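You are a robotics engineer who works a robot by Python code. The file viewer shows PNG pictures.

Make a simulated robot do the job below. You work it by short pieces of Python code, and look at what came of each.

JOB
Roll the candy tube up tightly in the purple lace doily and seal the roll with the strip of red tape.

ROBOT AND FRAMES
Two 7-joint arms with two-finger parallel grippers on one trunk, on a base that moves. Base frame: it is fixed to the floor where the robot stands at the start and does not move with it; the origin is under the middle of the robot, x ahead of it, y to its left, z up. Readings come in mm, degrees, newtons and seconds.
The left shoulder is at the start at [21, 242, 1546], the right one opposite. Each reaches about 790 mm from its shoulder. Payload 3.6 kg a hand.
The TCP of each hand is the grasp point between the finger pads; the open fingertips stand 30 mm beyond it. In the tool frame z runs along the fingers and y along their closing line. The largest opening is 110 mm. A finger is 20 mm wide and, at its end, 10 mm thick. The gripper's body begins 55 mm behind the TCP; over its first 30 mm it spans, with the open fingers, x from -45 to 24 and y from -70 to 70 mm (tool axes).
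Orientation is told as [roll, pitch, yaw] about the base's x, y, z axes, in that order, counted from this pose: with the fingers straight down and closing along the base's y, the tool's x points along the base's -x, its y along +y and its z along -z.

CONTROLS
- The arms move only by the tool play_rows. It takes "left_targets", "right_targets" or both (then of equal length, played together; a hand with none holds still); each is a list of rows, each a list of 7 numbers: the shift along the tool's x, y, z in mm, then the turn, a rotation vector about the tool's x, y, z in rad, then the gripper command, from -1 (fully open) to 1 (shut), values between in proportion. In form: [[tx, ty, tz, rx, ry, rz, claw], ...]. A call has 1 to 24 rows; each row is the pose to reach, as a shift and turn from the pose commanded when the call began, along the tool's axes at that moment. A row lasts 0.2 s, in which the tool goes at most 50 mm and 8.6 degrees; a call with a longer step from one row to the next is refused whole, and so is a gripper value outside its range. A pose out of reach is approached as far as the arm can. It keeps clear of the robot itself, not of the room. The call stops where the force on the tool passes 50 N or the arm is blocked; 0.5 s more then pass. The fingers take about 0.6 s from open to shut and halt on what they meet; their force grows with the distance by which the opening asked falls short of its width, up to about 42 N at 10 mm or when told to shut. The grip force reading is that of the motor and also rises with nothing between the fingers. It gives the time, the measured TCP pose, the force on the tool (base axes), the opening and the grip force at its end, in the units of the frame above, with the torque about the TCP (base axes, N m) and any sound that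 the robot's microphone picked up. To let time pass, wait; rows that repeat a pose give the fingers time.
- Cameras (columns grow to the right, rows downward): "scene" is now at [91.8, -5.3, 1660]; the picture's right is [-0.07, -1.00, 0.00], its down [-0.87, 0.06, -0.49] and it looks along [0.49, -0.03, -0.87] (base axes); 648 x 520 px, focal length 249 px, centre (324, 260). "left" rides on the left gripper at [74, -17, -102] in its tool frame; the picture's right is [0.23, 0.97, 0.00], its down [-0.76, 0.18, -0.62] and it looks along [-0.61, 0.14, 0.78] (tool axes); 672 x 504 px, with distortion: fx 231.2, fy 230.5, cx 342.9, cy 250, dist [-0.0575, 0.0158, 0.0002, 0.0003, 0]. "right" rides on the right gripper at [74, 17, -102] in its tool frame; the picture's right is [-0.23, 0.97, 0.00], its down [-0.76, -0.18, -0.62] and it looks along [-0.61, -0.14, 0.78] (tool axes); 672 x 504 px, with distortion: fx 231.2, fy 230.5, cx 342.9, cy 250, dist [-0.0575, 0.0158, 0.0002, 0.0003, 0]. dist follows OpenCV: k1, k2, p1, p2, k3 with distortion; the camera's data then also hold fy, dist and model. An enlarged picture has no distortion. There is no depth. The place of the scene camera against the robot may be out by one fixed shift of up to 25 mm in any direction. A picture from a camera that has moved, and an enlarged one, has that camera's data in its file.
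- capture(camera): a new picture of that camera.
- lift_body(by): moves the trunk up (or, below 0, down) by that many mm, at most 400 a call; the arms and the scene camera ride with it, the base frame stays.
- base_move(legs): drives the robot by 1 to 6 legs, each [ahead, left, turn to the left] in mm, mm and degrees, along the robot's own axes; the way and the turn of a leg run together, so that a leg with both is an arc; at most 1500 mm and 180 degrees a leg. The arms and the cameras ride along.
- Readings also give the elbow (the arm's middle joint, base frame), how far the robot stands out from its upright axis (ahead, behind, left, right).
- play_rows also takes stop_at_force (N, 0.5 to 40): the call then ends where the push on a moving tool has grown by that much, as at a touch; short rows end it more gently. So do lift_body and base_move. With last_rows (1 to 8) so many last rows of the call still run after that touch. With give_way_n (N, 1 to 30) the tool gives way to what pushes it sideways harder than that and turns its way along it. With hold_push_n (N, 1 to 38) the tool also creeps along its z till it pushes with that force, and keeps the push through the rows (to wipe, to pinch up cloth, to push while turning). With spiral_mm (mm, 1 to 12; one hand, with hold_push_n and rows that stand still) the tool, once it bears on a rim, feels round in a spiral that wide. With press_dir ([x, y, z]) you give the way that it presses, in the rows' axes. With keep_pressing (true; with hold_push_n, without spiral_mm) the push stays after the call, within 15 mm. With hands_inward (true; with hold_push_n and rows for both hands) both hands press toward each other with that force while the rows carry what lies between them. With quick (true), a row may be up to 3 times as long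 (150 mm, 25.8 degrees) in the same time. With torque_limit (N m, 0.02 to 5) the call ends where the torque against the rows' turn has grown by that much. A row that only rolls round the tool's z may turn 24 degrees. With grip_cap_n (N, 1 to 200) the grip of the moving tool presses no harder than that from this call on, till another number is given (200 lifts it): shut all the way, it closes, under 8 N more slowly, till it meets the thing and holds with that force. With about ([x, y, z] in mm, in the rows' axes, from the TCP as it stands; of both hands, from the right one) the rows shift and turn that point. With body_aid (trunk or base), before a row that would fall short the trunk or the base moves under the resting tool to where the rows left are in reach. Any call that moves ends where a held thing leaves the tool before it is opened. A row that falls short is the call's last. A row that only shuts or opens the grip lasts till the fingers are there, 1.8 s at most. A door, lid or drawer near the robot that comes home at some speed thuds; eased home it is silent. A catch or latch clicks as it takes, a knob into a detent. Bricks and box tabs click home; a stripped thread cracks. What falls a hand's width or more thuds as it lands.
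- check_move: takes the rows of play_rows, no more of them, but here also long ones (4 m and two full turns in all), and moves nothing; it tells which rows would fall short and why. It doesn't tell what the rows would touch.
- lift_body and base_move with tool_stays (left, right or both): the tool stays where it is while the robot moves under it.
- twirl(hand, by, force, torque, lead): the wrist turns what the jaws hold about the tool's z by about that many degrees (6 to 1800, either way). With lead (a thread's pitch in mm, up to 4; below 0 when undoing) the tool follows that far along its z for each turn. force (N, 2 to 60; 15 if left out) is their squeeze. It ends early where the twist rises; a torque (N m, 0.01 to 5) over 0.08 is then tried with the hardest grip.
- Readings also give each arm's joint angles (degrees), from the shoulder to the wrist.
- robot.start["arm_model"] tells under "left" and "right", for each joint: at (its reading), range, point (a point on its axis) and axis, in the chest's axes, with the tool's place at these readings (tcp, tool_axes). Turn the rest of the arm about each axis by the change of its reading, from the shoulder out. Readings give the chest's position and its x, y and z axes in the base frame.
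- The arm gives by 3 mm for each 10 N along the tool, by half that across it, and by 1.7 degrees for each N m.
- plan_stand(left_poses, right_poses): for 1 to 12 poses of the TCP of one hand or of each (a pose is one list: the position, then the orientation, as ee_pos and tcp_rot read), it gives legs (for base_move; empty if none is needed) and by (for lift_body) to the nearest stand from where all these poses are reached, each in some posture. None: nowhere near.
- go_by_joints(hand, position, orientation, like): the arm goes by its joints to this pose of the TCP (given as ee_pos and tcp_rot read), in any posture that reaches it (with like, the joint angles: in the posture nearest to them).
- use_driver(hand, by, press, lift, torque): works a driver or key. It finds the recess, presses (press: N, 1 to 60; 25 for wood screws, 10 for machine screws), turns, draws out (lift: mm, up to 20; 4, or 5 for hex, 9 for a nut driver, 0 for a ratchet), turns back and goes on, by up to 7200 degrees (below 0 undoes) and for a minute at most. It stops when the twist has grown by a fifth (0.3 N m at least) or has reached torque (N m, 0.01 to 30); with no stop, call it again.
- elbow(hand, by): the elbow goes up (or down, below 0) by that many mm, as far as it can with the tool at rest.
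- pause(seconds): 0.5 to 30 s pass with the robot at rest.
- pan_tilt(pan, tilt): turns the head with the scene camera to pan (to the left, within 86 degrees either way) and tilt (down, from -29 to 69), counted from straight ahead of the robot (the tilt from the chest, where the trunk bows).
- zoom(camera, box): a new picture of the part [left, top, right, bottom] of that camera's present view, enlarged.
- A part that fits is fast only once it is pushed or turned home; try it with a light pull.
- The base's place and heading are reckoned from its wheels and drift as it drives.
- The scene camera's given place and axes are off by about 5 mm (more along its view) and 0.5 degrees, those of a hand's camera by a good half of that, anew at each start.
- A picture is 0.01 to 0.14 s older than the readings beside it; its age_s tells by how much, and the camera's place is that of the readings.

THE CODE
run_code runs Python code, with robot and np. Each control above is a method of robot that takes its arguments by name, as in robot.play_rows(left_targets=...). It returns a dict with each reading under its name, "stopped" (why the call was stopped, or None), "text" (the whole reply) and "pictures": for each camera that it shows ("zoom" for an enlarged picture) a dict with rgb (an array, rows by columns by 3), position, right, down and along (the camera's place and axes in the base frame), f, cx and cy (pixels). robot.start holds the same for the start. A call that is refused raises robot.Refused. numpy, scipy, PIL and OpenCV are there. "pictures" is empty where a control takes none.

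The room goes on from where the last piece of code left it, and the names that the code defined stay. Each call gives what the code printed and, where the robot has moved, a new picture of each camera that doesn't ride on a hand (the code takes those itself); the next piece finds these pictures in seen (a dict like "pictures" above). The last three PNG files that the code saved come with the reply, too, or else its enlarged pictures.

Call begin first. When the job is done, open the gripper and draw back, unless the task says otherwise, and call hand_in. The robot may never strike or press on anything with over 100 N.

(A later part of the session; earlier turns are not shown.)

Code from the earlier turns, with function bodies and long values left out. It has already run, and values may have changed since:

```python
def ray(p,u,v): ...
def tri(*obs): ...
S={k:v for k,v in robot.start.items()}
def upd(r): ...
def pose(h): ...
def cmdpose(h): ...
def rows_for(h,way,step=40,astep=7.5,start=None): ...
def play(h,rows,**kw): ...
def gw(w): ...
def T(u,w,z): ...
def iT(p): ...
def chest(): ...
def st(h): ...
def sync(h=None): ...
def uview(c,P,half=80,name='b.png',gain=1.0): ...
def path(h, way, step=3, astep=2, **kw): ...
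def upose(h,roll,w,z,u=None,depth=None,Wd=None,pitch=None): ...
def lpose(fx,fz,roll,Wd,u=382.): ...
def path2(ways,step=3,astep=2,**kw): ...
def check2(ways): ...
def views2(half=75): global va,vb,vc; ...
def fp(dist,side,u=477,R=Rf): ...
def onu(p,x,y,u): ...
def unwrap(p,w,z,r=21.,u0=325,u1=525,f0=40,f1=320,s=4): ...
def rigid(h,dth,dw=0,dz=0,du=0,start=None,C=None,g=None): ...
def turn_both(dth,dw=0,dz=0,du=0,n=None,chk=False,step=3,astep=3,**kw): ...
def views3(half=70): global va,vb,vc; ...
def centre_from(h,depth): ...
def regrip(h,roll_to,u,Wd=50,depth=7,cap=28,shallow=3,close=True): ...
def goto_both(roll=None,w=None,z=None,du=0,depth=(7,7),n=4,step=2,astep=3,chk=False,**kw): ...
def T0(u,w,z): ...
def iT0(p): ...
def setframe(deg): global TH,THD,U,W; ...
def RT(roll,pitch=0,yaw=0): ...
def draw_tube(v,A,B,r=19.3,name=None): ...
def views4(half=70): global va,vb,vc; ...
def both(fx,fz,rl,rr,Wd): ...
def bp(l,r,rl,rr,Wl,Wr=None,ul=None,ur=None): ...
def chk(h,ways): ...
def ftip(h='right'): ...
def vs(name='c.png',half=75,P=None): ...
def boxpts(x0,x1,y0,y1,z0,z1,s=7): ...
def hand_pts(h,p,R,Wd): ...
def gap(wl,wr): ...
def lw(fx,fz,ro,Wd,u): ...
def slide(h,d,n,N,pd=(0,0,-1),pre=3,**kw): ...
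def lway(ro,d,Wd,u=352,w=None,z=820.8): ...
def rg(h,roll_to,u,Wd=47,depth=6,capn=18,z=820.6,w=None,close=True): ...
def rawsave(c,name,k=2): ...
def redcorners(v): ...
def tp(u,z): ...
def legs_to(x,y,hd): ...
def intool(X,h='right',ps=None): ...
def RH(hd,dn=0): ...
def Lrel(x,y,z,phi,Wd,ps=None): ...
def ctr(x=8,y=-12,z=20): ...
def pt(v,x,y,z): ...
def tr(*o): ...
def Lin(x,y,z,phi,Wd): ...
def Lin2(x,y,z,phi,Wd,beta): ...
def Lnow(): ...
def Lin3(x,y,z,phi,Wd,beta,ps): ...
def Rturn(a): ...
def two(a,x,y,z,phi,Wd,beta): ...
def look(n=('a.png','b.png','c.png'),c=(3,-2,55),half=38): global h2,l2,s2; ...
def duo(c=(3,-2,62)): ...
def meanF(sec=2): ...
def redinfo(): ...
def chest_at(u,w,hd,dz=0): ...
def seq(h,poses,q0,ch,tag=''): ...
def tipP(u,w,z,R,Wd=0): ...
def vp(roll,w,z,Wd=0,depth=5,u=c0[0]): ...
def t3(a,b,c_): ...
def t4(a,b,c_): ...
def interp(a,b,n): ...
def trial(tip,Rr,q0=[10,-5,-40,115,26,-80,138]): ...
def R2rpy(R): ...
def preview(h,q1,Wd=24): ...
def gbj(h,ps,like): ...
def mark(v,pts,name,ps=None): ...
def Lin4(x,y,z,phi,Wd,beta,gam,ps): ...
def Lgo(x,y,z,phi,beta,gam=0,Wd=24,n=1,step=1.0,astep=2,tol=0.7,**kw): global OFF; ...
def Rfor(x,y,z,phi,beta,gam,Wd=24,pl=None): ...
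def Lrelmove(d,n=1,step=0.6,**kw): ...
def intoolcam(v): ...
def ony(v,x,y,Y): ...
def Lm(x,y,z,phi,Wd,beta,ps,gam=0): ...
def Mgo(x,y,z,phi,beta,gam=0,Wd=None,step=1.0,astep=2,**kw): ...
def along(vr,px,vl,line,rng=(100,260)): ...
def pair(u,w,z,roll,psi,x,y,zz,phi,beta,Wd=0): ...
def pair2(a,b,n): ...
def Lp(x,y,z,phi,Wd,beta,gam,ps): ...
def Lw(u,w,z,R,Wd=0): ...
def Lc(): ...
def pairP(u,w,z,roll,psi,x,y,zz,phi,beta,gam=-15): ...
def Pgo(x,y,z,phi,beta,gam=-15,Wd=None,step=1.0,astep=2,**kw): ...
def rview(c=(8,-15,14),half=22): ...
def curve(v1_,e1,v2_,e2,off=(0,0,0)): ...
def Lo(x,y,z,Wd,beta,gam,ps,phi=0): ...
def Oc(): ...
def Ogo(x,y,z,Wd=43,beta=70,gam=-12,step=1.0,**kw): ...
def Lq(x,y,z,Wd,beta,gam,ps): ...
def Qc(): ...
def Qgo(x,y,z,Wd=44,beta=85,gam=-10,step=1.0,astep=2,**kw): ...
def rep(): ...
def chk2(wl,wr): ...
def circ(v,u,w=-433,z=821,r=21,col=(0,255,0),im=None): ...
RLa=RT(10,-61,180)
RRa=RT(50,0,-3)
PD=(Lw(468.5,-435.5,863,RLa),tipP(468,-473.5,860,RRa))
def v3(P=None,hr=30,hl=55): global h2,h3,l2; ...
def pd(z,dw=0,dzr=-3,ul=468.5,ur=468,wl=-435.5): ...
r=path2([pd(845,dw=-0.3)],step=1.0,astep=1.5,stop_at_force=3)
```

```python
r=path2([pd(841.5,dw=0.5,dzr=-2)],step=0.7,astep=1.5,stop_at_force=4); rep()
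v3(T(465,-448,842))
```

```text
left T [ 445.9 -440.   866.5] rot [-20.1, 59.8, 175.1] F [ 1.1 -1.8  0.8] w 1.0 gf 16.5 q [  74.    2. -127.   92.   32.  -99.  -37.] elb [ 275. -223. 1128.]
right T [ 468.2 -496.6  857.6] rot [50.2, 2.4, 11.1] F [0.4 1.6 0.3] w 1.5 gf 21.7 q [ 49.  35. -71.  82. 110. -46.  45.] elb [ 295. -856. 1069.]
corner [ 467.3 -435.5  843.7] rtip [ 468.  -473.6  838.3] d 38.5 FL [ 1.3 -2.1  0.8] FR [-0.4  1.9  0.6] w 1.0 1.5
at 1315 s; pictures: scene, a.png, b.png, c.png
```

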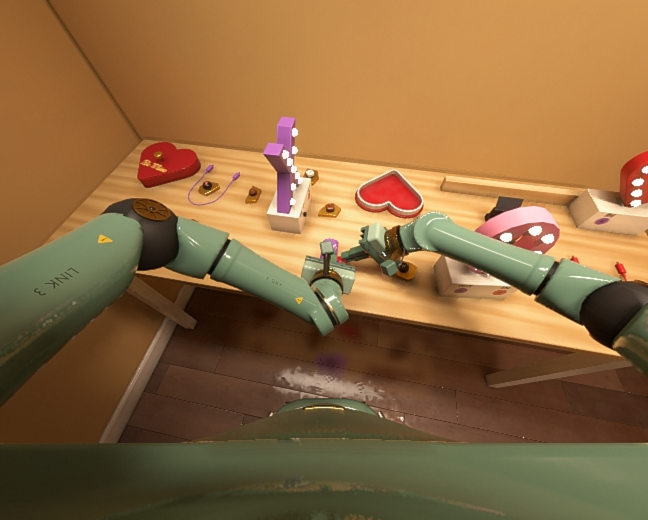

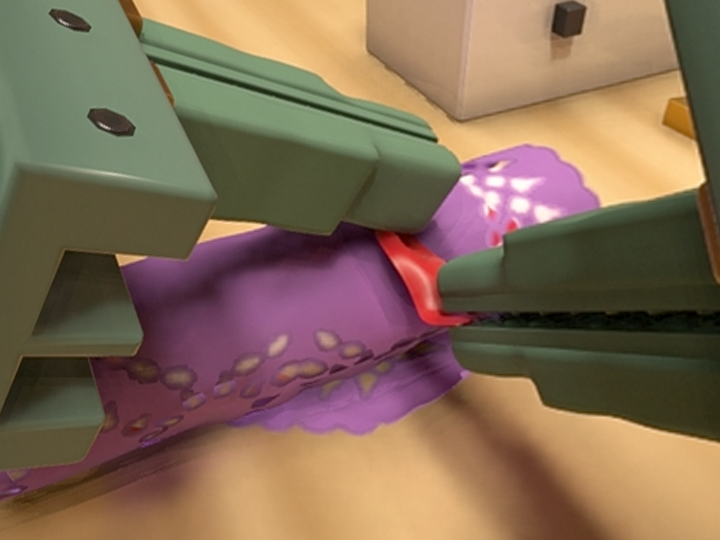

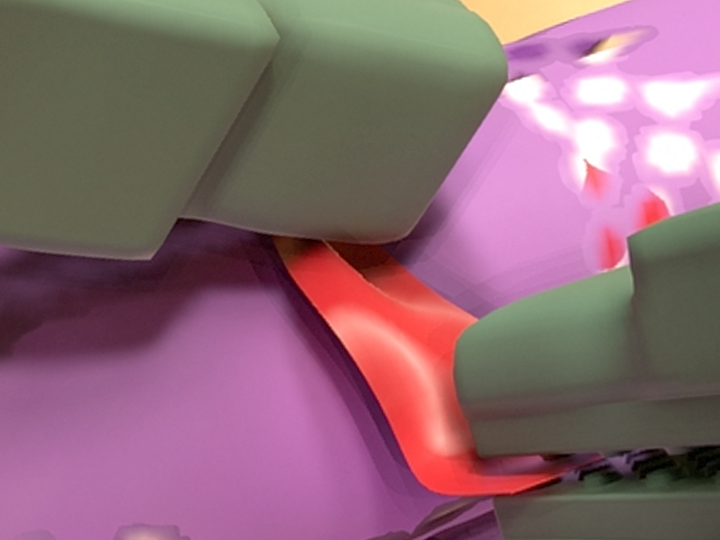

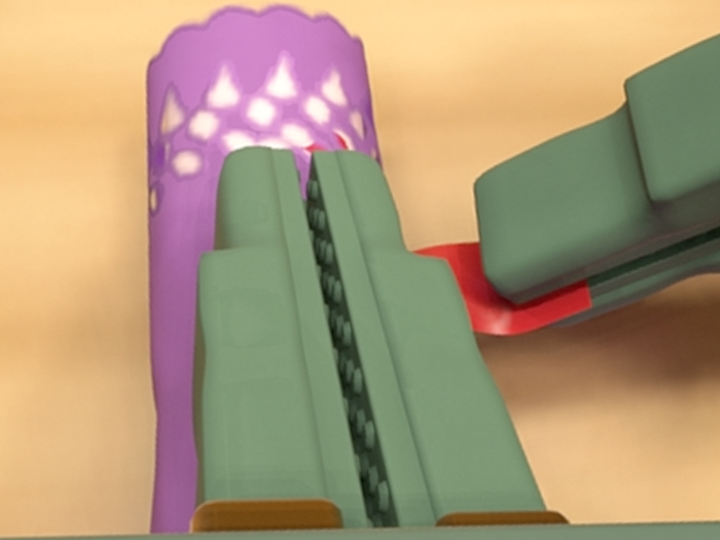

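```python
r=path2([pd(838.5,dw=1.8,dzr=1)],step=0.6,astep=1.5,stop_at_force=6); rep()
v3(T(465,-448,842))
```

```text
left T [ 444.6 -441.   863.3] rot [-20.4, 59.8, 175.0] F [-0.3 -0.8  3.2] w 1.0 gf 15.9 q [  74.    2. -127.   91.   32.  -99.  -37.] elb [ 277. -225. 1124.]
right T [ 468.2 -496.2  855.7] rot [50.1, 2.4, 11.1] F [-0.2 -1.2  0.9] w 1.5 gf 21.9 q [ 49.  35. -72.  82. 110. -46.  45.] elb [ 295. -856. 1069.]
corner [ 466.1 -436.5  840.3] rtip [ 468.1 -473.3  836.4] d 37.0 FL [-0.6 -0.8  3.8] FR [ 0.1  0.1 -0.2] w 1.0 1.5
at 1317 s; pictures: scene, a.png, b.png, c.png
```

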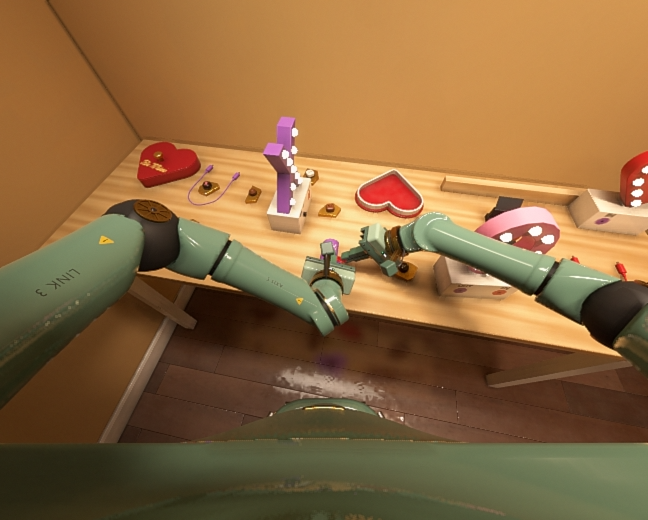

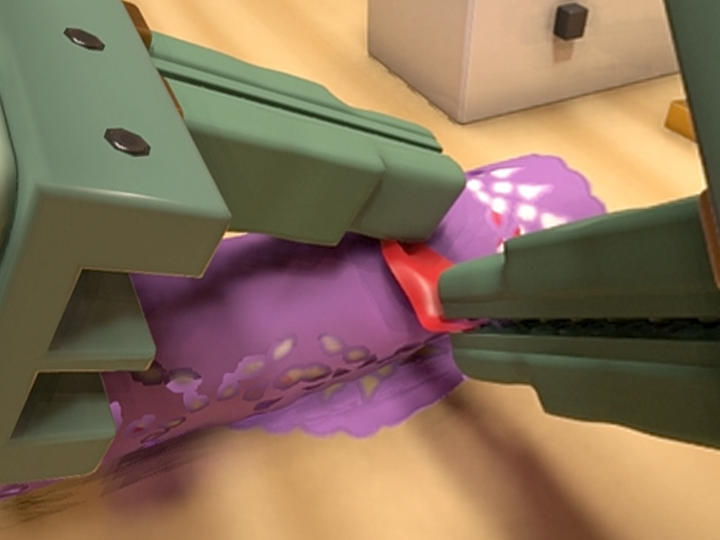

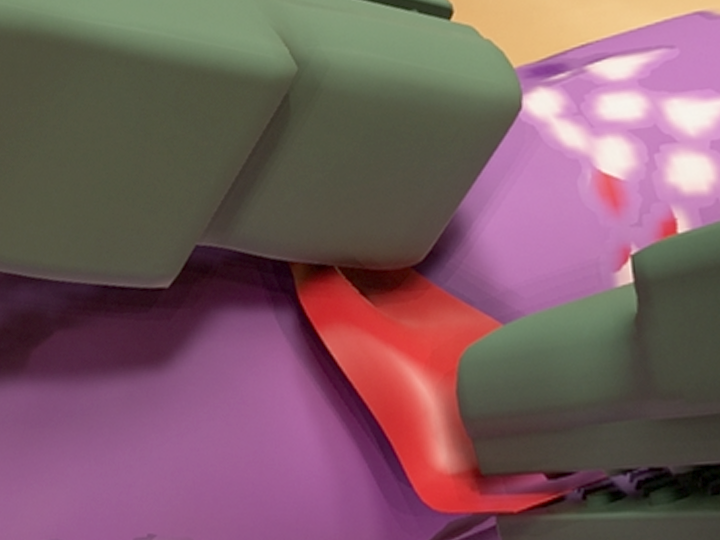

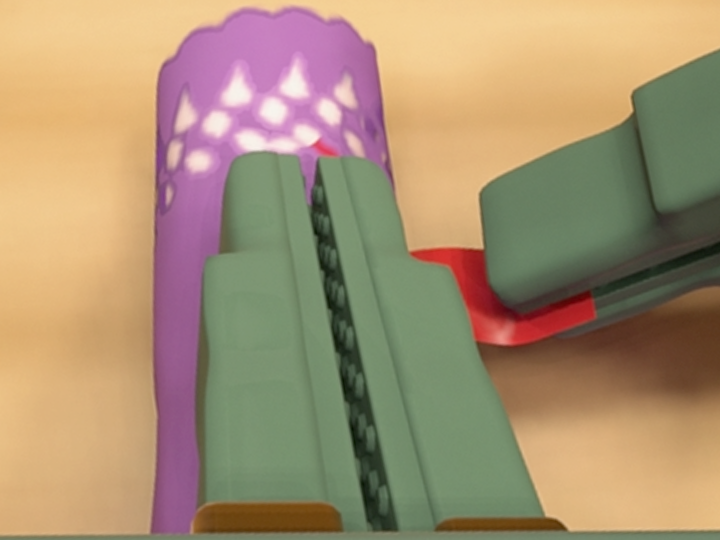

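```python
r=path2([pd(836.8,dw=1.8,dzr=2.5)],step=0.5,astep=1.5,stop_at_force=8); upd(robot.pause(seconds=2.0)); rep()
print(S['left_wrist_torque'])
v3(T(465,-448,842))
```

```text
left T [ 447.  -441.2  863.4] rot [-20.5, 60.0, 174.7] F [-1.2 -1.8  8.3] w 1.0 gf 16.3 q [  73.    2. -127.   91.   31.  -99.  -37.] elb [ 273. -224. 1126.]
right T [ 468.3 -496.8  855.8] rot [50.1, 2.5, 11.1] F [-0.3  1.2  0.3] w 1.5 gf 21.5 q [ 49.  35. -72.  82. 110. -46.  45.] elb [ 295. -856. 1069.]
corner [ 468.7 -436.8  840.6] rtip [ 468.2 -473.7  836.4] d 37.2 FL [-1.2 -1.4  8.1] FR [-0.4  0.6  0.2] w 1.0 1.5
[0.01, -0.18, -0.02]
at 1321 s; pictures: scene, a.png, b.png, c.png
```

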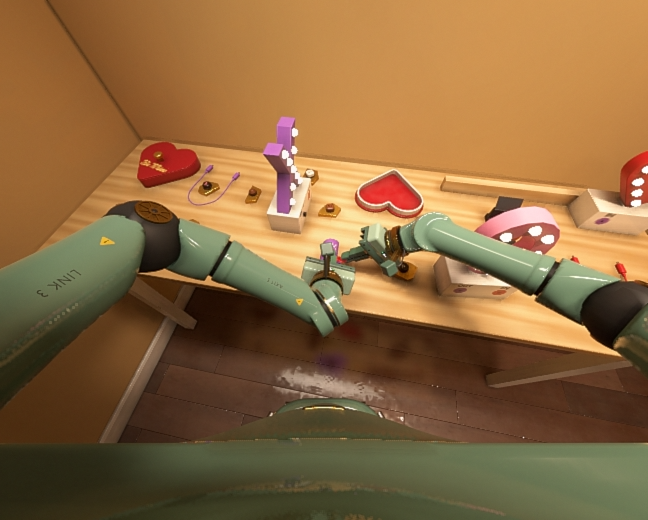

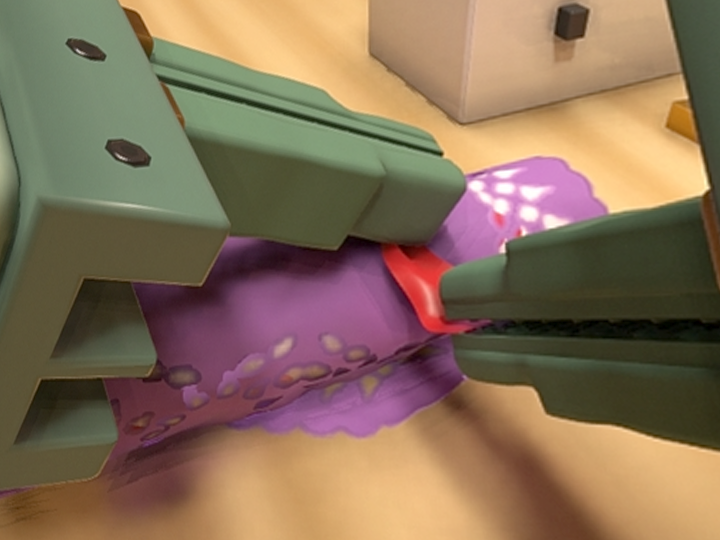

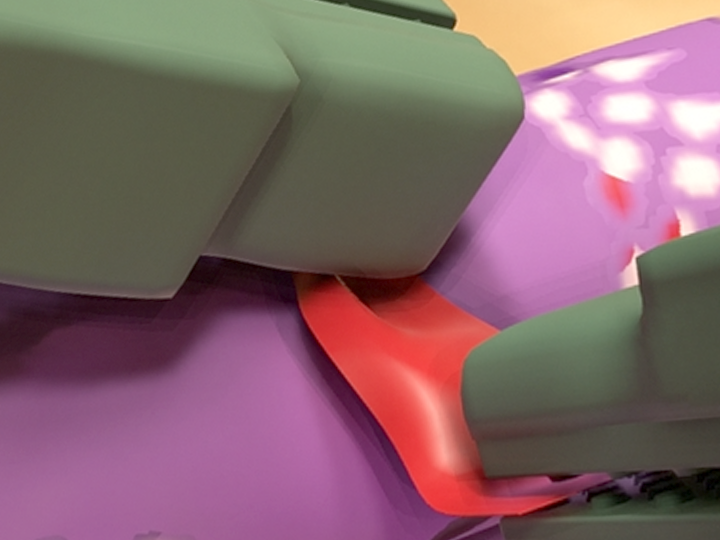

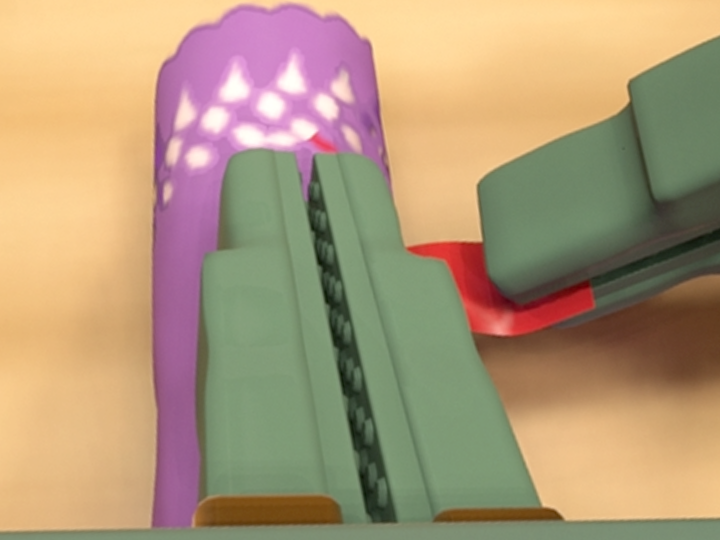

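```python
def Lo(u,w,z,R,Wd): return (T(u,w,z)+R@np.array([10,-Wd/2,-30.]),R,gw(Wd))
path('left',[Lw(468.5,-435.5,838.3,RLa)],step=0.7); rep()
r=path('left',[Lo(468.5,-436.0,838.2,RLa,6),Lo(468.5,-436.0,838.2,RLa,26)],step=1.0); rep()
v3(T(465,-442,842),hl=45)
```

```text
left T [ 447.1 -441.1  863.4] rot [-20.3, 59.9, 174.7] F [-0.7 -1.7  6.6] w 1.0 gf 16.4 q [  73.    2. -127.   91.   31.  -99.  -37.] elb [ 273. -224. 1123.]
corner [ 468.8 -436.7  840.8] rtip [ 468.3 -473.7  836.4] d 37.3 FL [-1.1 -1.5  6.8] FR [-0.3  0.8  0. ] w 1.0 1.5
left T [ 446.2 -429.5  865.6] rot [-20.0, 59.4, 175.6] F [ 1.3 -0.9  0.4] w 26.4 gf 0.7 q [  74.    4. -127.   93.   32.  -99.  -37.] elb [ 275. -211. 1131.]
corner [ 467.6 -412.5  844.9] rtip [ 468.9 -474.7  837. ] d 62.7 FL [ 0.  -1.3  1.2] FR [-0.   1.   0.1] w 26.4 1.5
at 1326 s; pictures: scene, a.png, b.png, c.png
```

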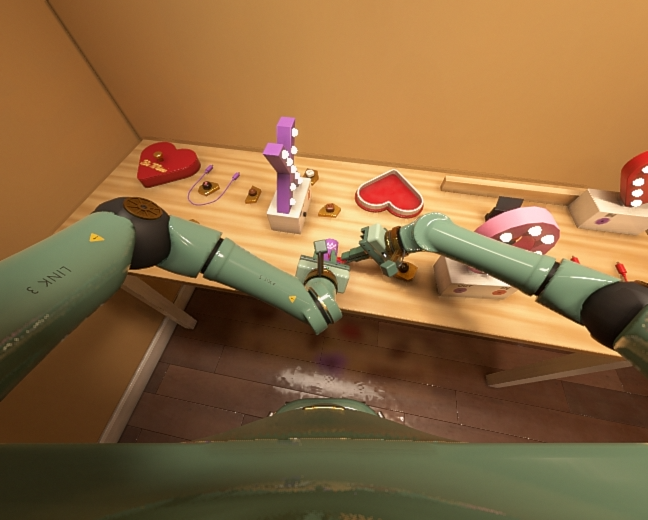

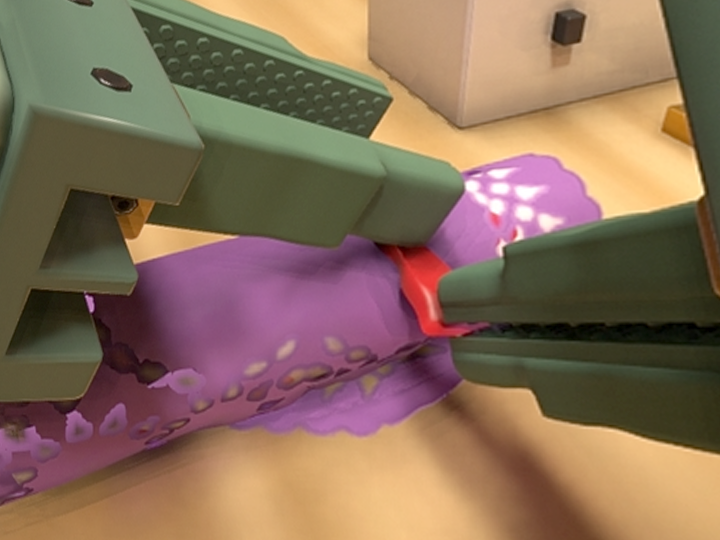

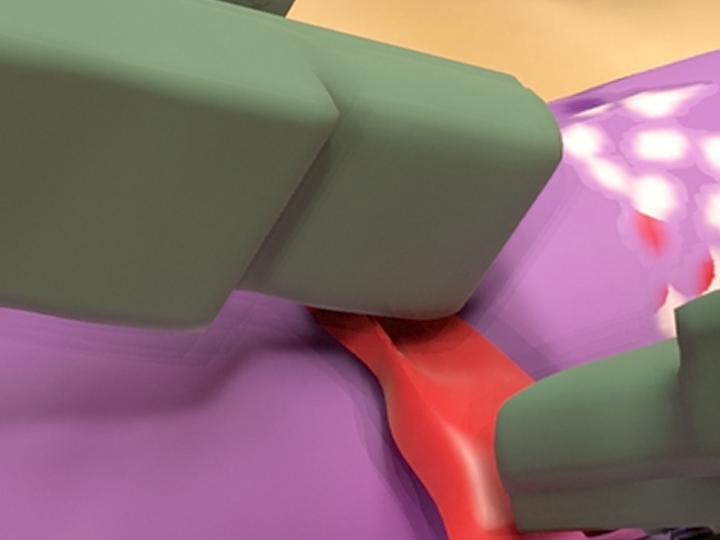

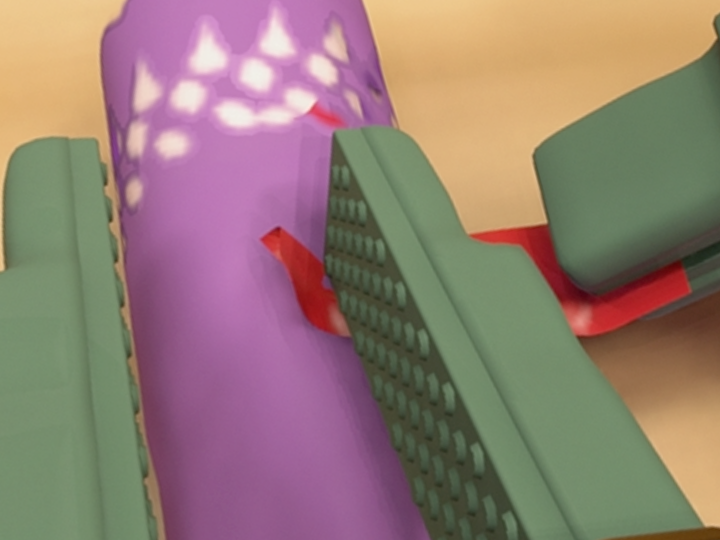

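```python
l2=uview('left',T(465,-433,843),20,'a.png',1.4)
s2=uview('scene',T(465,-440,843),45,'b.png',1.3)
h2=uview('right',T(463,-448,840),24,'c.png',1.5)
print(iT(l2['position']).round(),iT(h2['position']).round())
```

```text
[ 393. -430.  981.] [ 397. -561.  937.]
at 1326 s; pictures: a.png, b.png, c.png
```

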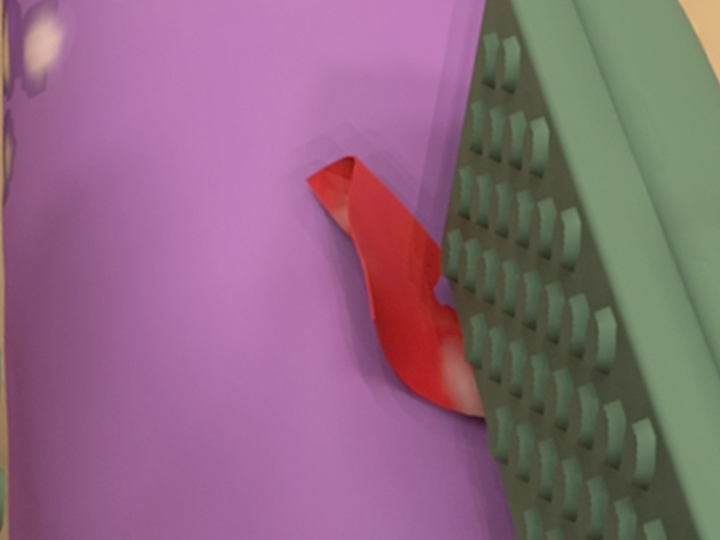

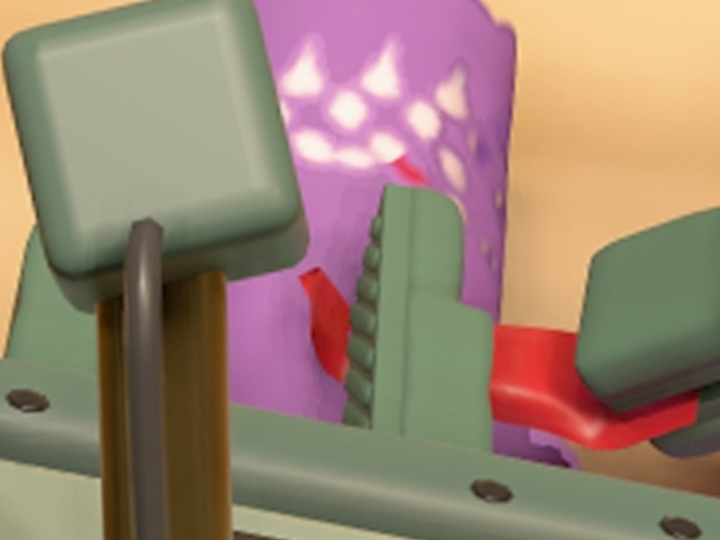

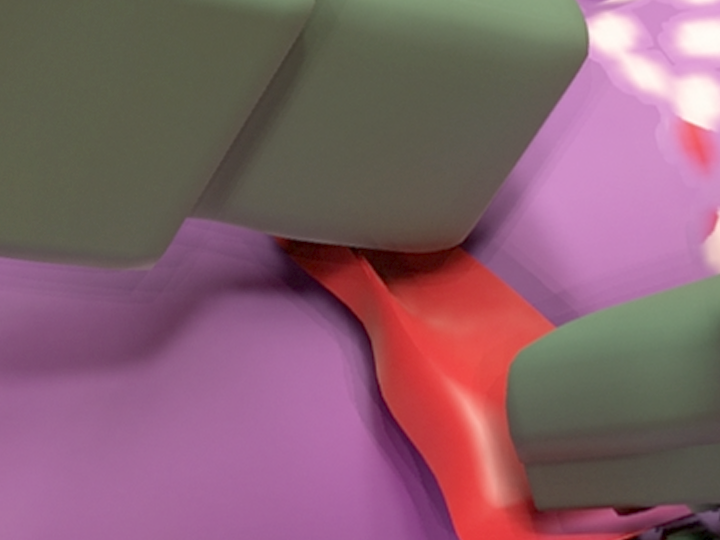

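```python
r=path('left',[Lo(469,-432.0,839.2,RLa,26)],step=0.7,stop_at_force=5); rep()
l2=uview('left',T(465,-433,843),24,'a.png',1.4)
r=path('left',[Lo(469,-428.0,839.3,RT(5,-61,180),26)],step=0.7,astep=1,stop_at_force=5); rep()
l2=uview('left',T(465,-433,843),24,'b.png',1.4)
h2=uview('right',T(463,-446,840),28,'c.png',1.5)
```

```text
left T [ 447.6 -426.9  865.7] rot [-19.7, 59.4, 175.6] F [-0.9 -2.8  0.5] w 26.8 gf 1.5 q [  74.    5. -127.   94.   31.  -98.  -37.] elb [ 276. -208. 1130.]
corner [ 469.  -409.8  845. ] rtip [ 469.  -474.4  837.4] d 65.0 FL [-0.1 -3.6  1. ] FR [-0.3  3.1  0.6] w 26.8 1.5
left T [ 446.7 -418.9  865.2] rot [-9.8, 60.7, -175.8] F [-1.9 -3.6  2.8] w 26.8 gf 1.4 q [  75.    7. -127.   95.   27.  -95.  -34.] elb [ 273. -198. 1129.]
corner [ 468.1 -403.9  843.1] rtip [ 468.8 -474.7  836.9] d 71.1 FL [-1.6 -2.5  3.3] FR [0.3 2.1 0.7] w 26.8 1.5
at 1331 s; pictures: scene, a.png, b.png, c.png
```

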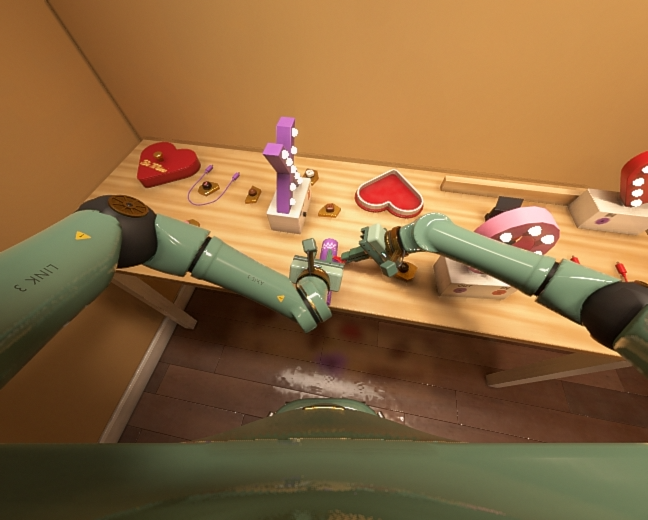

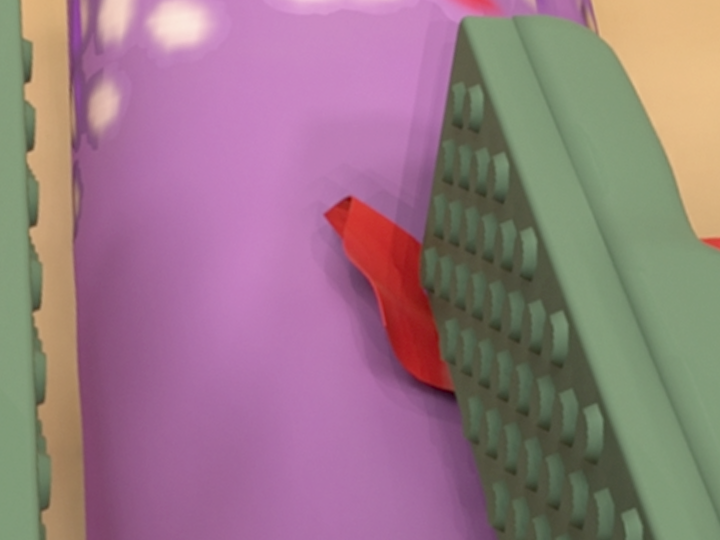

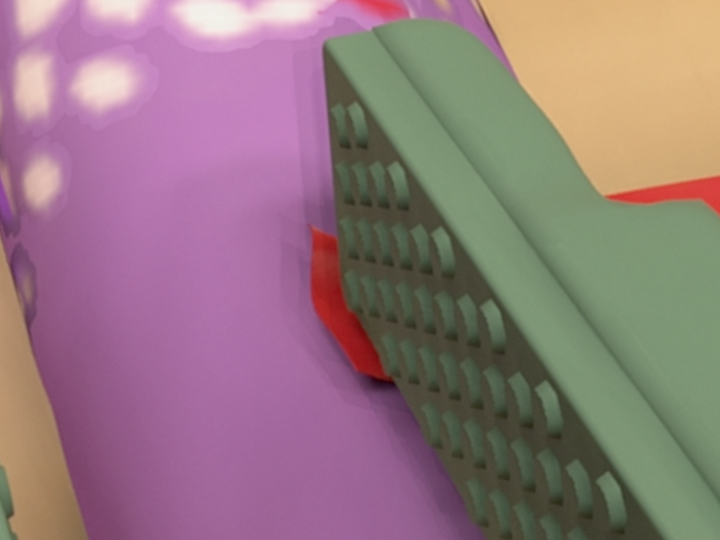

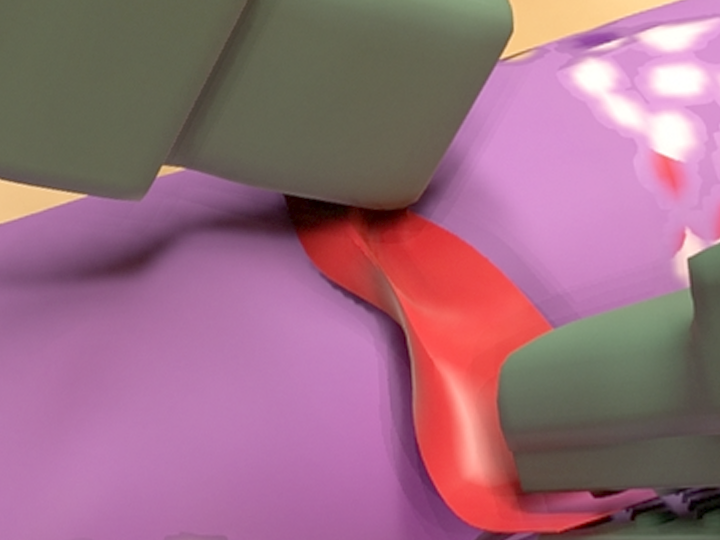

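```python
R0a=RT(-2,-61,180)
r=path('left',[Lo(469,-425.5,839.0,R0a,26)],step=0.7,astep=1,stop_at_force=5); rep()
path2([(Lo(469,-425.8,836.8,R0a,26),tipP(468,-469.8,839.3,RRa))],step=0.6,stop_at_force=10); upd(robot.pause(seconds=1.5)); rep()
r=path('left',[Lo(469,-426.0,843,R0a,26),Lo(462,-440,853,R0a,40)],step=1.5); rep()
l2=uview('left',T(465,-436,842),28,'a.png',1.4)
h2=uview('right',T(463,-443,840),30,'b.png',1.5)
h3=uview('right',T(455,-445,835),85,'c.png',1.3)
```

```text
left T [ 447.6 -413.2  863.6] rot [3.5, 61.0, -164.4] F [-0.3 -1.   0.5] w 26.2 gf 0.4 q [  73.   11. -125.   97.   20.  -90.  -32.] elb [ 263. -175. 1125.]
corner [ 469.2 -400.9  839.9] rtip [ 468.8 -474.2  836.7] d 73.4 FL [-0.3 -0.7  1. ] FR [0.1 0.6 0.4] w 26.2 1.5
off [3.6 5.3] []
left T [ 447.2 -412.8  863.1] rot [3.5, 61.1, -164.4] F [-0.3 -0.3  2.8] w 26.2 gf 0.5 q [  73.   12. -125.   97.   20.  -90.  -32.] elb [ 264. -174. 1122.]
right T [ 469.3 -497.2  856. ] rot [50.2, 2.5, 11.0] F [ 0.8  0.5 -0.5] w 1.5 gf 21.8 q [ 49.  35. -72.  82. 109. -46.  46.] elb [ 296. -859. 1064.]
corner [ 468.3 -401.2  839.3] rtip [ 469.1 -474.3  836.6] d 73.1 FL [-1.  -0.4  5.8] FR [0.  0.3 0.3] w 26.2 1.5
left T [ 440.5 -418.6  874.3] rot [4.2, 60.3, -163.3] F [ 0.1 -0.2  0.4] w 40.6 gf 0.0 q [  73.   12. -123.  100.   22.  -92.  -33.] elb [ 265. -174. 1124.]
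corner [ 461.7 -399.1  850. ] rtip [ 469.1 -473.9  838.1] d 76.1 FL [ 0.2  0.2 -0.1] FR [ 0.1 -0.1 -0. ] w 40.6 1.5
at 1341 s; pictures: scene, a.png, b.png, c.png
```

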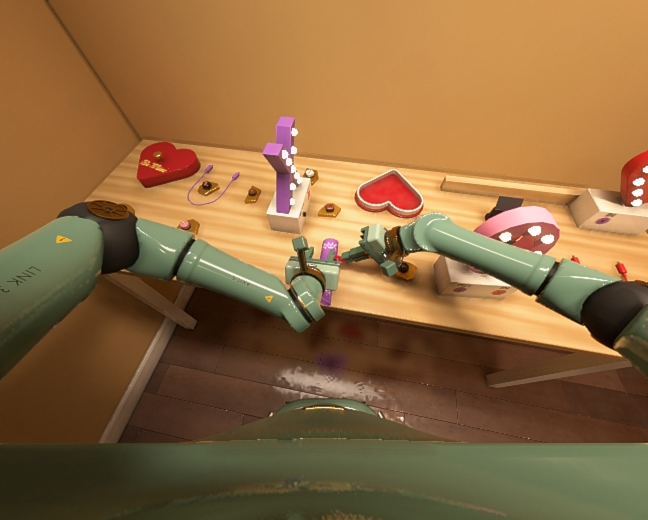

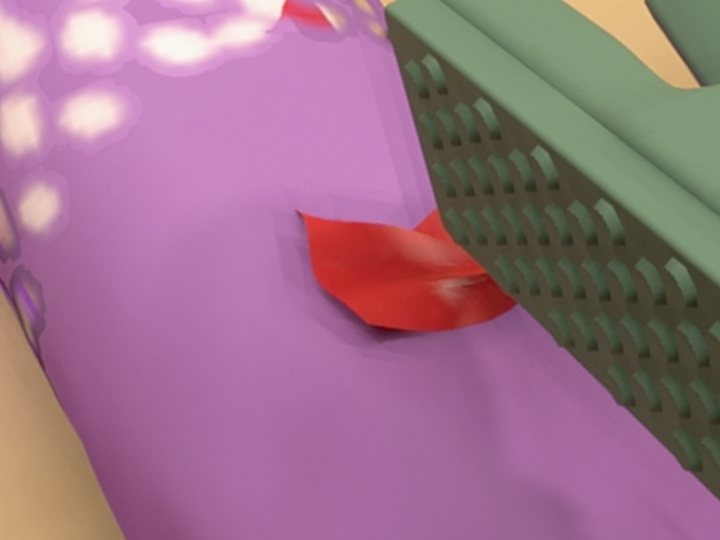

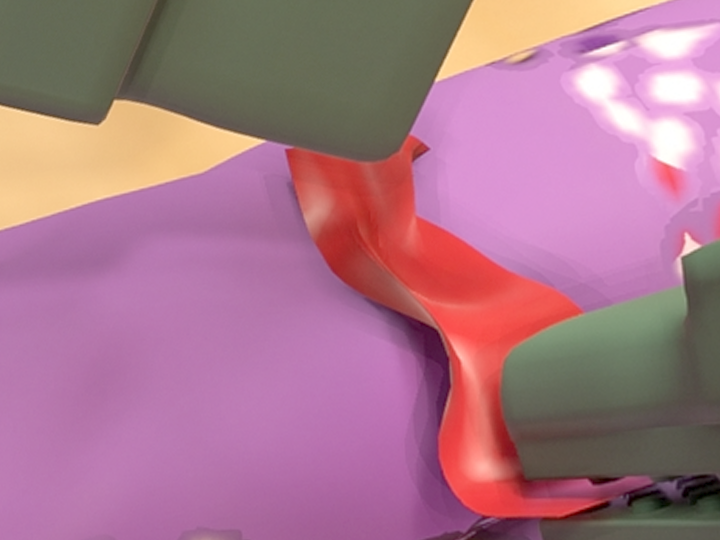

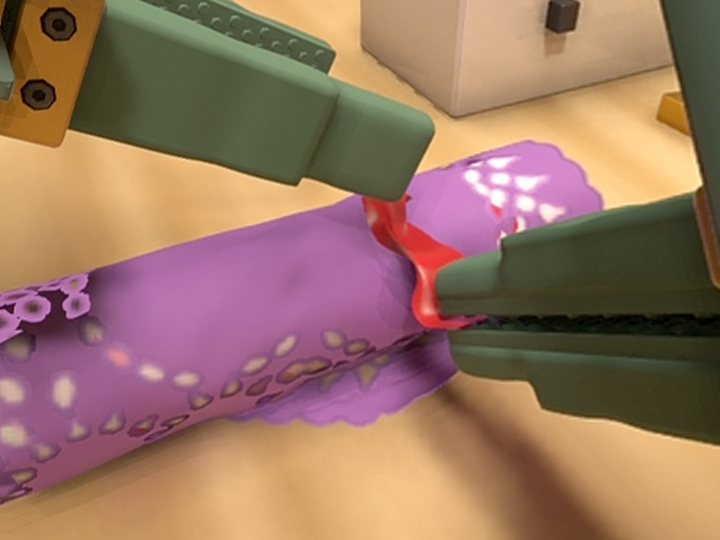

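```python
r=path('left',[Lo(462,-452,868,R0a,64)],step=2.5); rep()
l2=uview('left',T(465,-440,842),28,'a.png',1.4)
h2=uview('right',T(463,-440,842),26,'b.png',1.5)
s2=uview('scene',T(465,-445,842),45,'c.png',1.3)
print(iT(l2['position']).round(),iT(h2['position']).round())
```

```text
left T [ 441.6 -418.6  890. ] rot [4.5, 60.2, -163.1] F [ 0.1 -0.5  0.4] w 64.7 gf 0.0 q [  74.   13. -122.  102.   24.  -93.  -34.] elb [ 265. -169. 1134.]
corner [ 462.9 -386.9  864.8] rtip [ 469.1 -473.9  838. ] d 91.2 FL [-0.2 -0.1 -0.3] FR [-0.1 -0.2 -0.1] w 64.7 1.5
[ 389. -396. 1002.] [ 397. -560.  939.]
at 1343 s; pictures: scene, a.png, b.png, c.png
```

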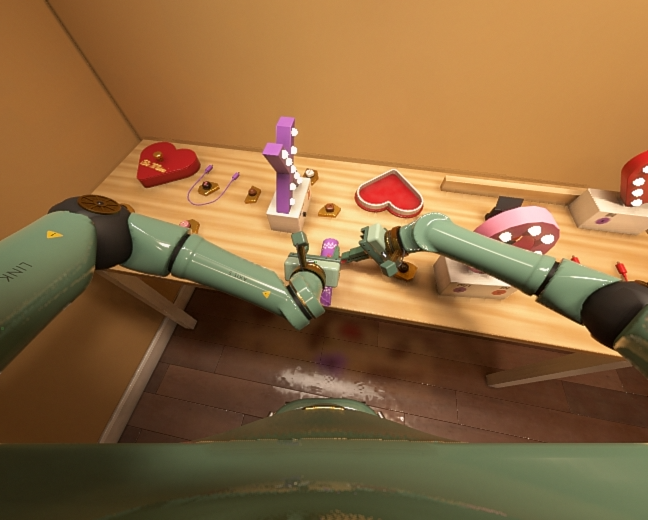

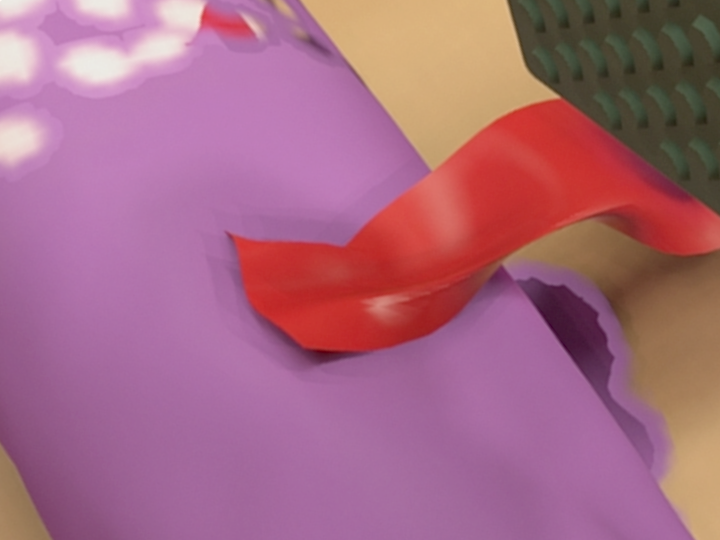

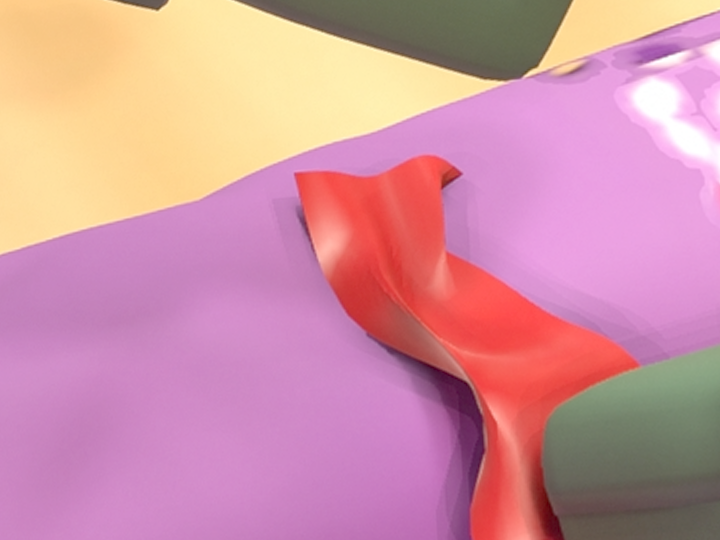

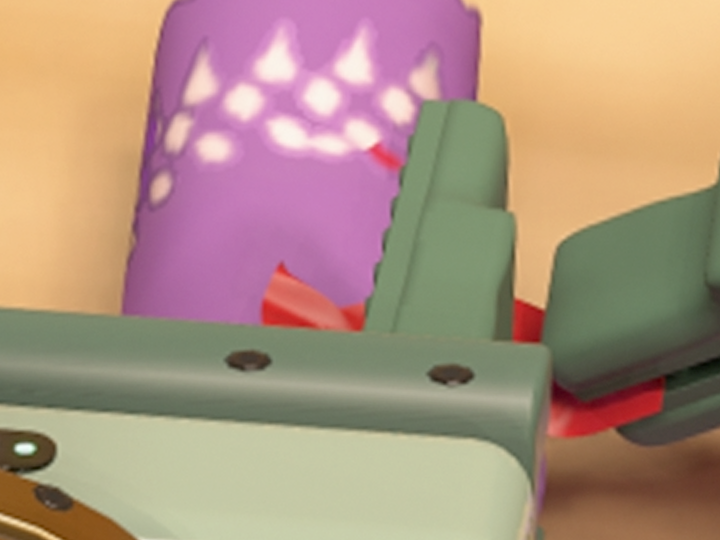

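```python
def TR(*o):
    X,e=tri(*o); x=iT(X); 
    return x.round(1).tolist(),e,'r',round(float(np.hypot(x[1]+433,x[2]-821)),1),'th',round(float(np.degrees(np.arctan2(-(x[1]+433),-(x[2]-821)))%360))
print('near corner',TR((l2,308,349),(h2,295,173)))
print('far corner',TR((l2,228,233),(h2,462,174)))
print('far kink',TR((l2,346,245),(h2,447,252)))
print('end mid',TR((l2,252,308),(h2,365,176)))
print('near low',TR((l2,440,330),(h2,352,320)))
def oncyl(v,x,y,w=-433,z=821,r=21.):
    o,d=ray(v,x,y); o=iT(o); d=iT(d); a=d[1]**2+d[2]**2; b=(o[1]-w)*d[1]+(o[2]-z)*d[2]; c=(o[1]-w)**2+(o[2]-z)**2-r*r
    D=b*b-a*c
    if D<0: return None
    X=o+d*(-b-np.sqrt(D))/a
    return round(float(X[0]),1),round(float(np.degrees(np.arctan2(-(X[1]-w),-(X[2]-z)))%360))
print([oncyl(l2,*p) for p in [(346,245),(432,172),(440,330),(503,265),(308,349),(228,233)]])
print([oncyl(h2,*p) for p in [(447,252),(540,305),(635,365),(352,320),(420,358),(470,385)]])
```

```text
near corner ([460.5, -432.5, 846.1], [1.2, 1.2], 'r', 25.1, 'th', 181)
far corner ([474.5, -433.0, 841.9], [1.3, 1.3], 'r', 20.9, 'th', 180)
far kink ([469.0, -440.7, 841.3], [1.0, 1.0], 'r', 21.7, 'th', 159)
end mid ([467.1, -431.2, 843.0], [1.2, 1.2], 'r', 22.1, 'th', 185)
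near low ([459.3, -443.5, 840.3], [1.1, 1.1], 'r', 22.0, 'th', 151)
[(468.2, 159), None, (458.6, 150), None, (461.0, 180), (473.1, 181)]
[(470.5, 161), (475.2, 144), (480.9, 126), (461.0, 153), (464.6, 142), (467.5, 133)]
at 1343 s; pictures: none, as the robot has not moved
```

```python
def spot(u,th,r,Wd=26,back=4,pitch=-61,wc=-433.,zc=821.):
    ro=180-th; R=RT(ro,pitch,180); a=np.radians(th)
    n=np.array([-np.sin(a),-np.cos(a)]); t=np.array([-np.cos(a),np.sin(a)])
    q=np.array([wc,zc])+n*r+t*back
    return Lo(u,q[0],q[1],R,Wd)
def press(u,th,N=7,hold=1.0,rmin=14.5,**kw):
    path('left',[spot(u,th,26,**kw)],step=2.5,astep=3)
    r=play('left',rows_for('left',[spot(u,th,rmin,**kw)],0.8,2),stop_at_force=N); sync('left')
    upd(robot.pause(seconds=hold)); p,R=pose('left'); c=iT(p+R@np.array([-10,S['left_grip_width']/2,30.]))
    print((u,th),'stop' if r['stopped'] else 'end',c.round(1),'FL',iT(S['left_mean force']).round(1),'FR',iT(S['right_mean force']).round(1))
    path('left',[spot(u,th,26,**kw)],step=2)
print(gap(spot(462,165,16),(*cmdpose('right'),1)),gap(spot(470,160,16),(*cmdpose('right'),1)))
path('left',[spot(466,180,34)],step=3,astep=3)
press(468.5,179); press(464,179)
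path('left',[Lo(462,-452,868,R0a,64)],step=3,astep=3); rep()
l2=uview('left',T(465,-440,842),28,'a.png',1.4)
h2=uview('right',T(463,-440,842),26,'b.png',1.5)
```

```text
16.9 13.8
left T [ 445.9 -415.7  876.8] rot [0.6, 60.4, -166.4] F [-0.2  0.4 -0.8] w 36.2 gf 0.0 q [  74.   12. -123.   99.   23.  -92.  -35.] elb [ 264. -175. 1128.]
left T [ 447.9 -416.7  869.3] rot [-2.0, 60.6, -168.9] F [-1.3  0.2  0.1] w 27.6 gf 0.1 q [  73.   11. -123.   97.   23.  -92.  -35.] elb [ 266. -175. 1123.]
STOP stopped in row 11 (left hand): the force on the tool changed by as much as was asked; the commanded pose now lies on the row's line, as far along as the tool got
(468.5, 179) stop [ 467.8 -429.2  841.2] FL [-0.5  0.1  1.8] FR [-0.  0. -0.]
left T [ 448.3 -417.2  870.4] rot [-1.6, 60.8, -168.1] F [ 0.7  0.9 -0.4] w 25.4 gf 0.2 q [  73.   11. -123.   97.   23.  -93.  -35.] elb [ 263. -175. 1124.]
left T [ 444.3 -416.   870.7] rot [-1.7, 60.8, -168.2] F [-0.2 -0.1  0.4] w 25.4 gf 0.0 q [  72.   11. -122.   98.   23.  -93.  -35.] elb [ 261. -176. 1121.]
STOP stopped in row 14 (left hand): the force on the tool changed by as much as was asked; the commanded pose now lies on the row's line, as far along as the tool got
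(464, 179) stop [ 465.  -428.1  841.1] FL [-0.2 -0.2  1.7] FR [0.  0.3 0.2]
left T [ 442.  -417.1  869.1] rot [-2.2, 61.3, -168.7] F [-0.2  0.1  0.1] w 25.4 gf 0.0 q [  72.   11. -122.   98.   22.  -94.  -35.] elb [ 261. -177. 1117.]
left T [ 440.6 -419.9  888.1] rot [4.1, 61.0, -163.3] F [ 0.2 -0.5  0.2] w 63.7 gf 0.1 q [  73.   13. -120.  102.   23.  -94.  -34.] elb [ 261. -167. 1126.]
corner [ 462.2 -388.7  863.7] rtip [ 469.1 -473.9  838.2] d 89.3 FL [-0.1 -0.1  0.2] FR [ 0.1 -0.3 -0.1] w 63.7 1.5
at 1359 s; pictures: scene, a.png, b.png
```

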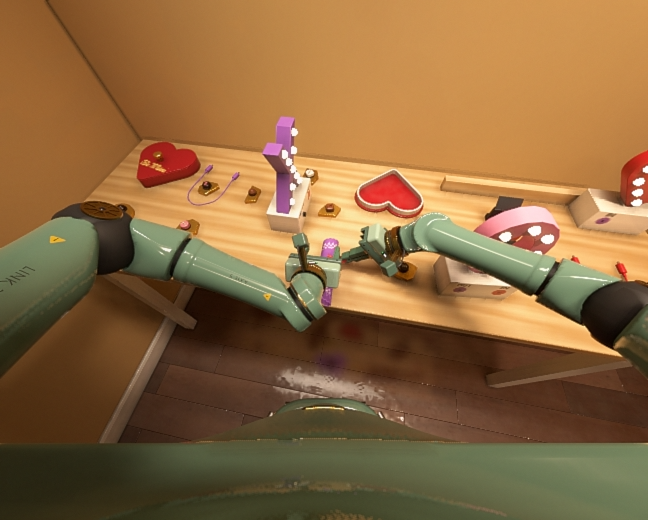

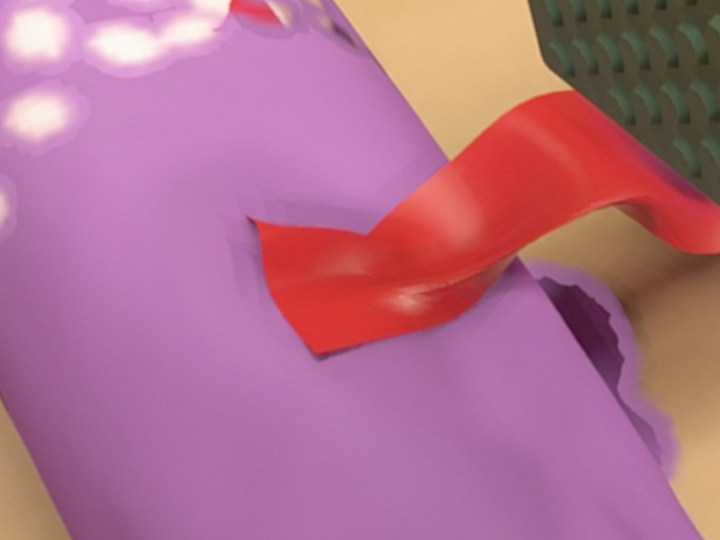

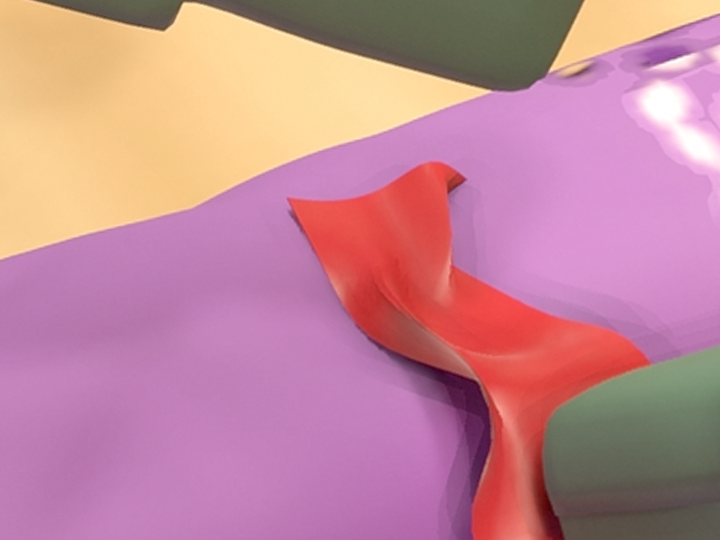

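```python
def press(u,th,rr=17.0,hold=0.8,up=25,**kw):
    play('left',rows_for('left',[spot(u,th,up,**kw)],2.5,3))
    r=play('left',rows_for('left',[spot(u,th,rr,**kw)],1.0,2),stop_at_force=15)
    if r['stopped']: sync('left')
    upd(robot.pause(seconds=hold)); p,R=pose('left'); c=iT(p+R@np.array([-10,S['left_grip_width']/2,30.]))
    print((u,th),'stop' if r['stopped'] else 'end',c.round(1),'FL',iT(S['left_mean force']).round(1),'FR',iT(S['right_mean force']).round(1))
    play('left',rows_for('left',[spot(u,th,up,**kw)],2,3))
path('left',[spot(472,180,34)],step=3,astep=3)
press(472,178,rr=18); press(475.5,177,rr=18); press(471.5,166,rr=17.5); press(467,165,rr=17.5); press(462.5,166,rr=17.5)
path('left',[spot(463,170,32),Lo(462,-452,868,R0a,64)],step=3,astep=3); rep()
l2=uview('left',T(465,-440,842),28,'a.png',1.4)
h2=uview('right',T(463,-440,842),26,'b.png',1.5)
h3=uview('right',T(455,-445,835),85,'c.png',1.3)
```

```text
left T [ 449.4 -416.3  876.5] rot [0.2, 60.8, -167.1] F [0.8 0.7 0.6] w 29.9 gf 0.2 q [  73.   12. -122.   98.   22.  -92.  -36.] elb [ 263. -172. 1125.]
(472, 178) end [ 471.8 -428.4  840.2] FL [ 1.  -0.4  3.8] FR [-0.3  0.2 -0. ]
(475.5, 177) end [ 475.3 -431.3  839.7] FL [-0.9 -0.   4.8] FR [-0.1  0.1  0.2]
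(471.5, 166) end [ 471.6 -434.1  840.3] FL [-1.  -0.7  6. ] FR [ 0.1 -0.2 -0. ]
(467, 165) end [ 466.3 -434.1  842.4] FL [-1.  -0.3  5.9] FR [-0.2  0.2 -0. ]
(462.5, 166) end [ 461.8 -434.6  841.5] FL [-0.1 -1.3  7.5] FR [-0.3 -0.2 -0. ]
left T [ 438.8 -419.5  888.3] rot [3.9, 61.0, -163.5] F [-0.3  0.7 -0.1] w 64.5 gf 0.0 q [  73.   13. -121.  102.   23.  -94.  -34.] elb [ 260. -166. 1125.]
corner [ 460.2 -387.7  863.8] rtip [ 467.4 -474.3  836.4] d 91.1 FL [-0.1  0.3  0.1] FR [-0.5  0.4  0.1] w 64.5 1.5
at 1388 s; pictures: scene, a.png, b.png, c.png
```

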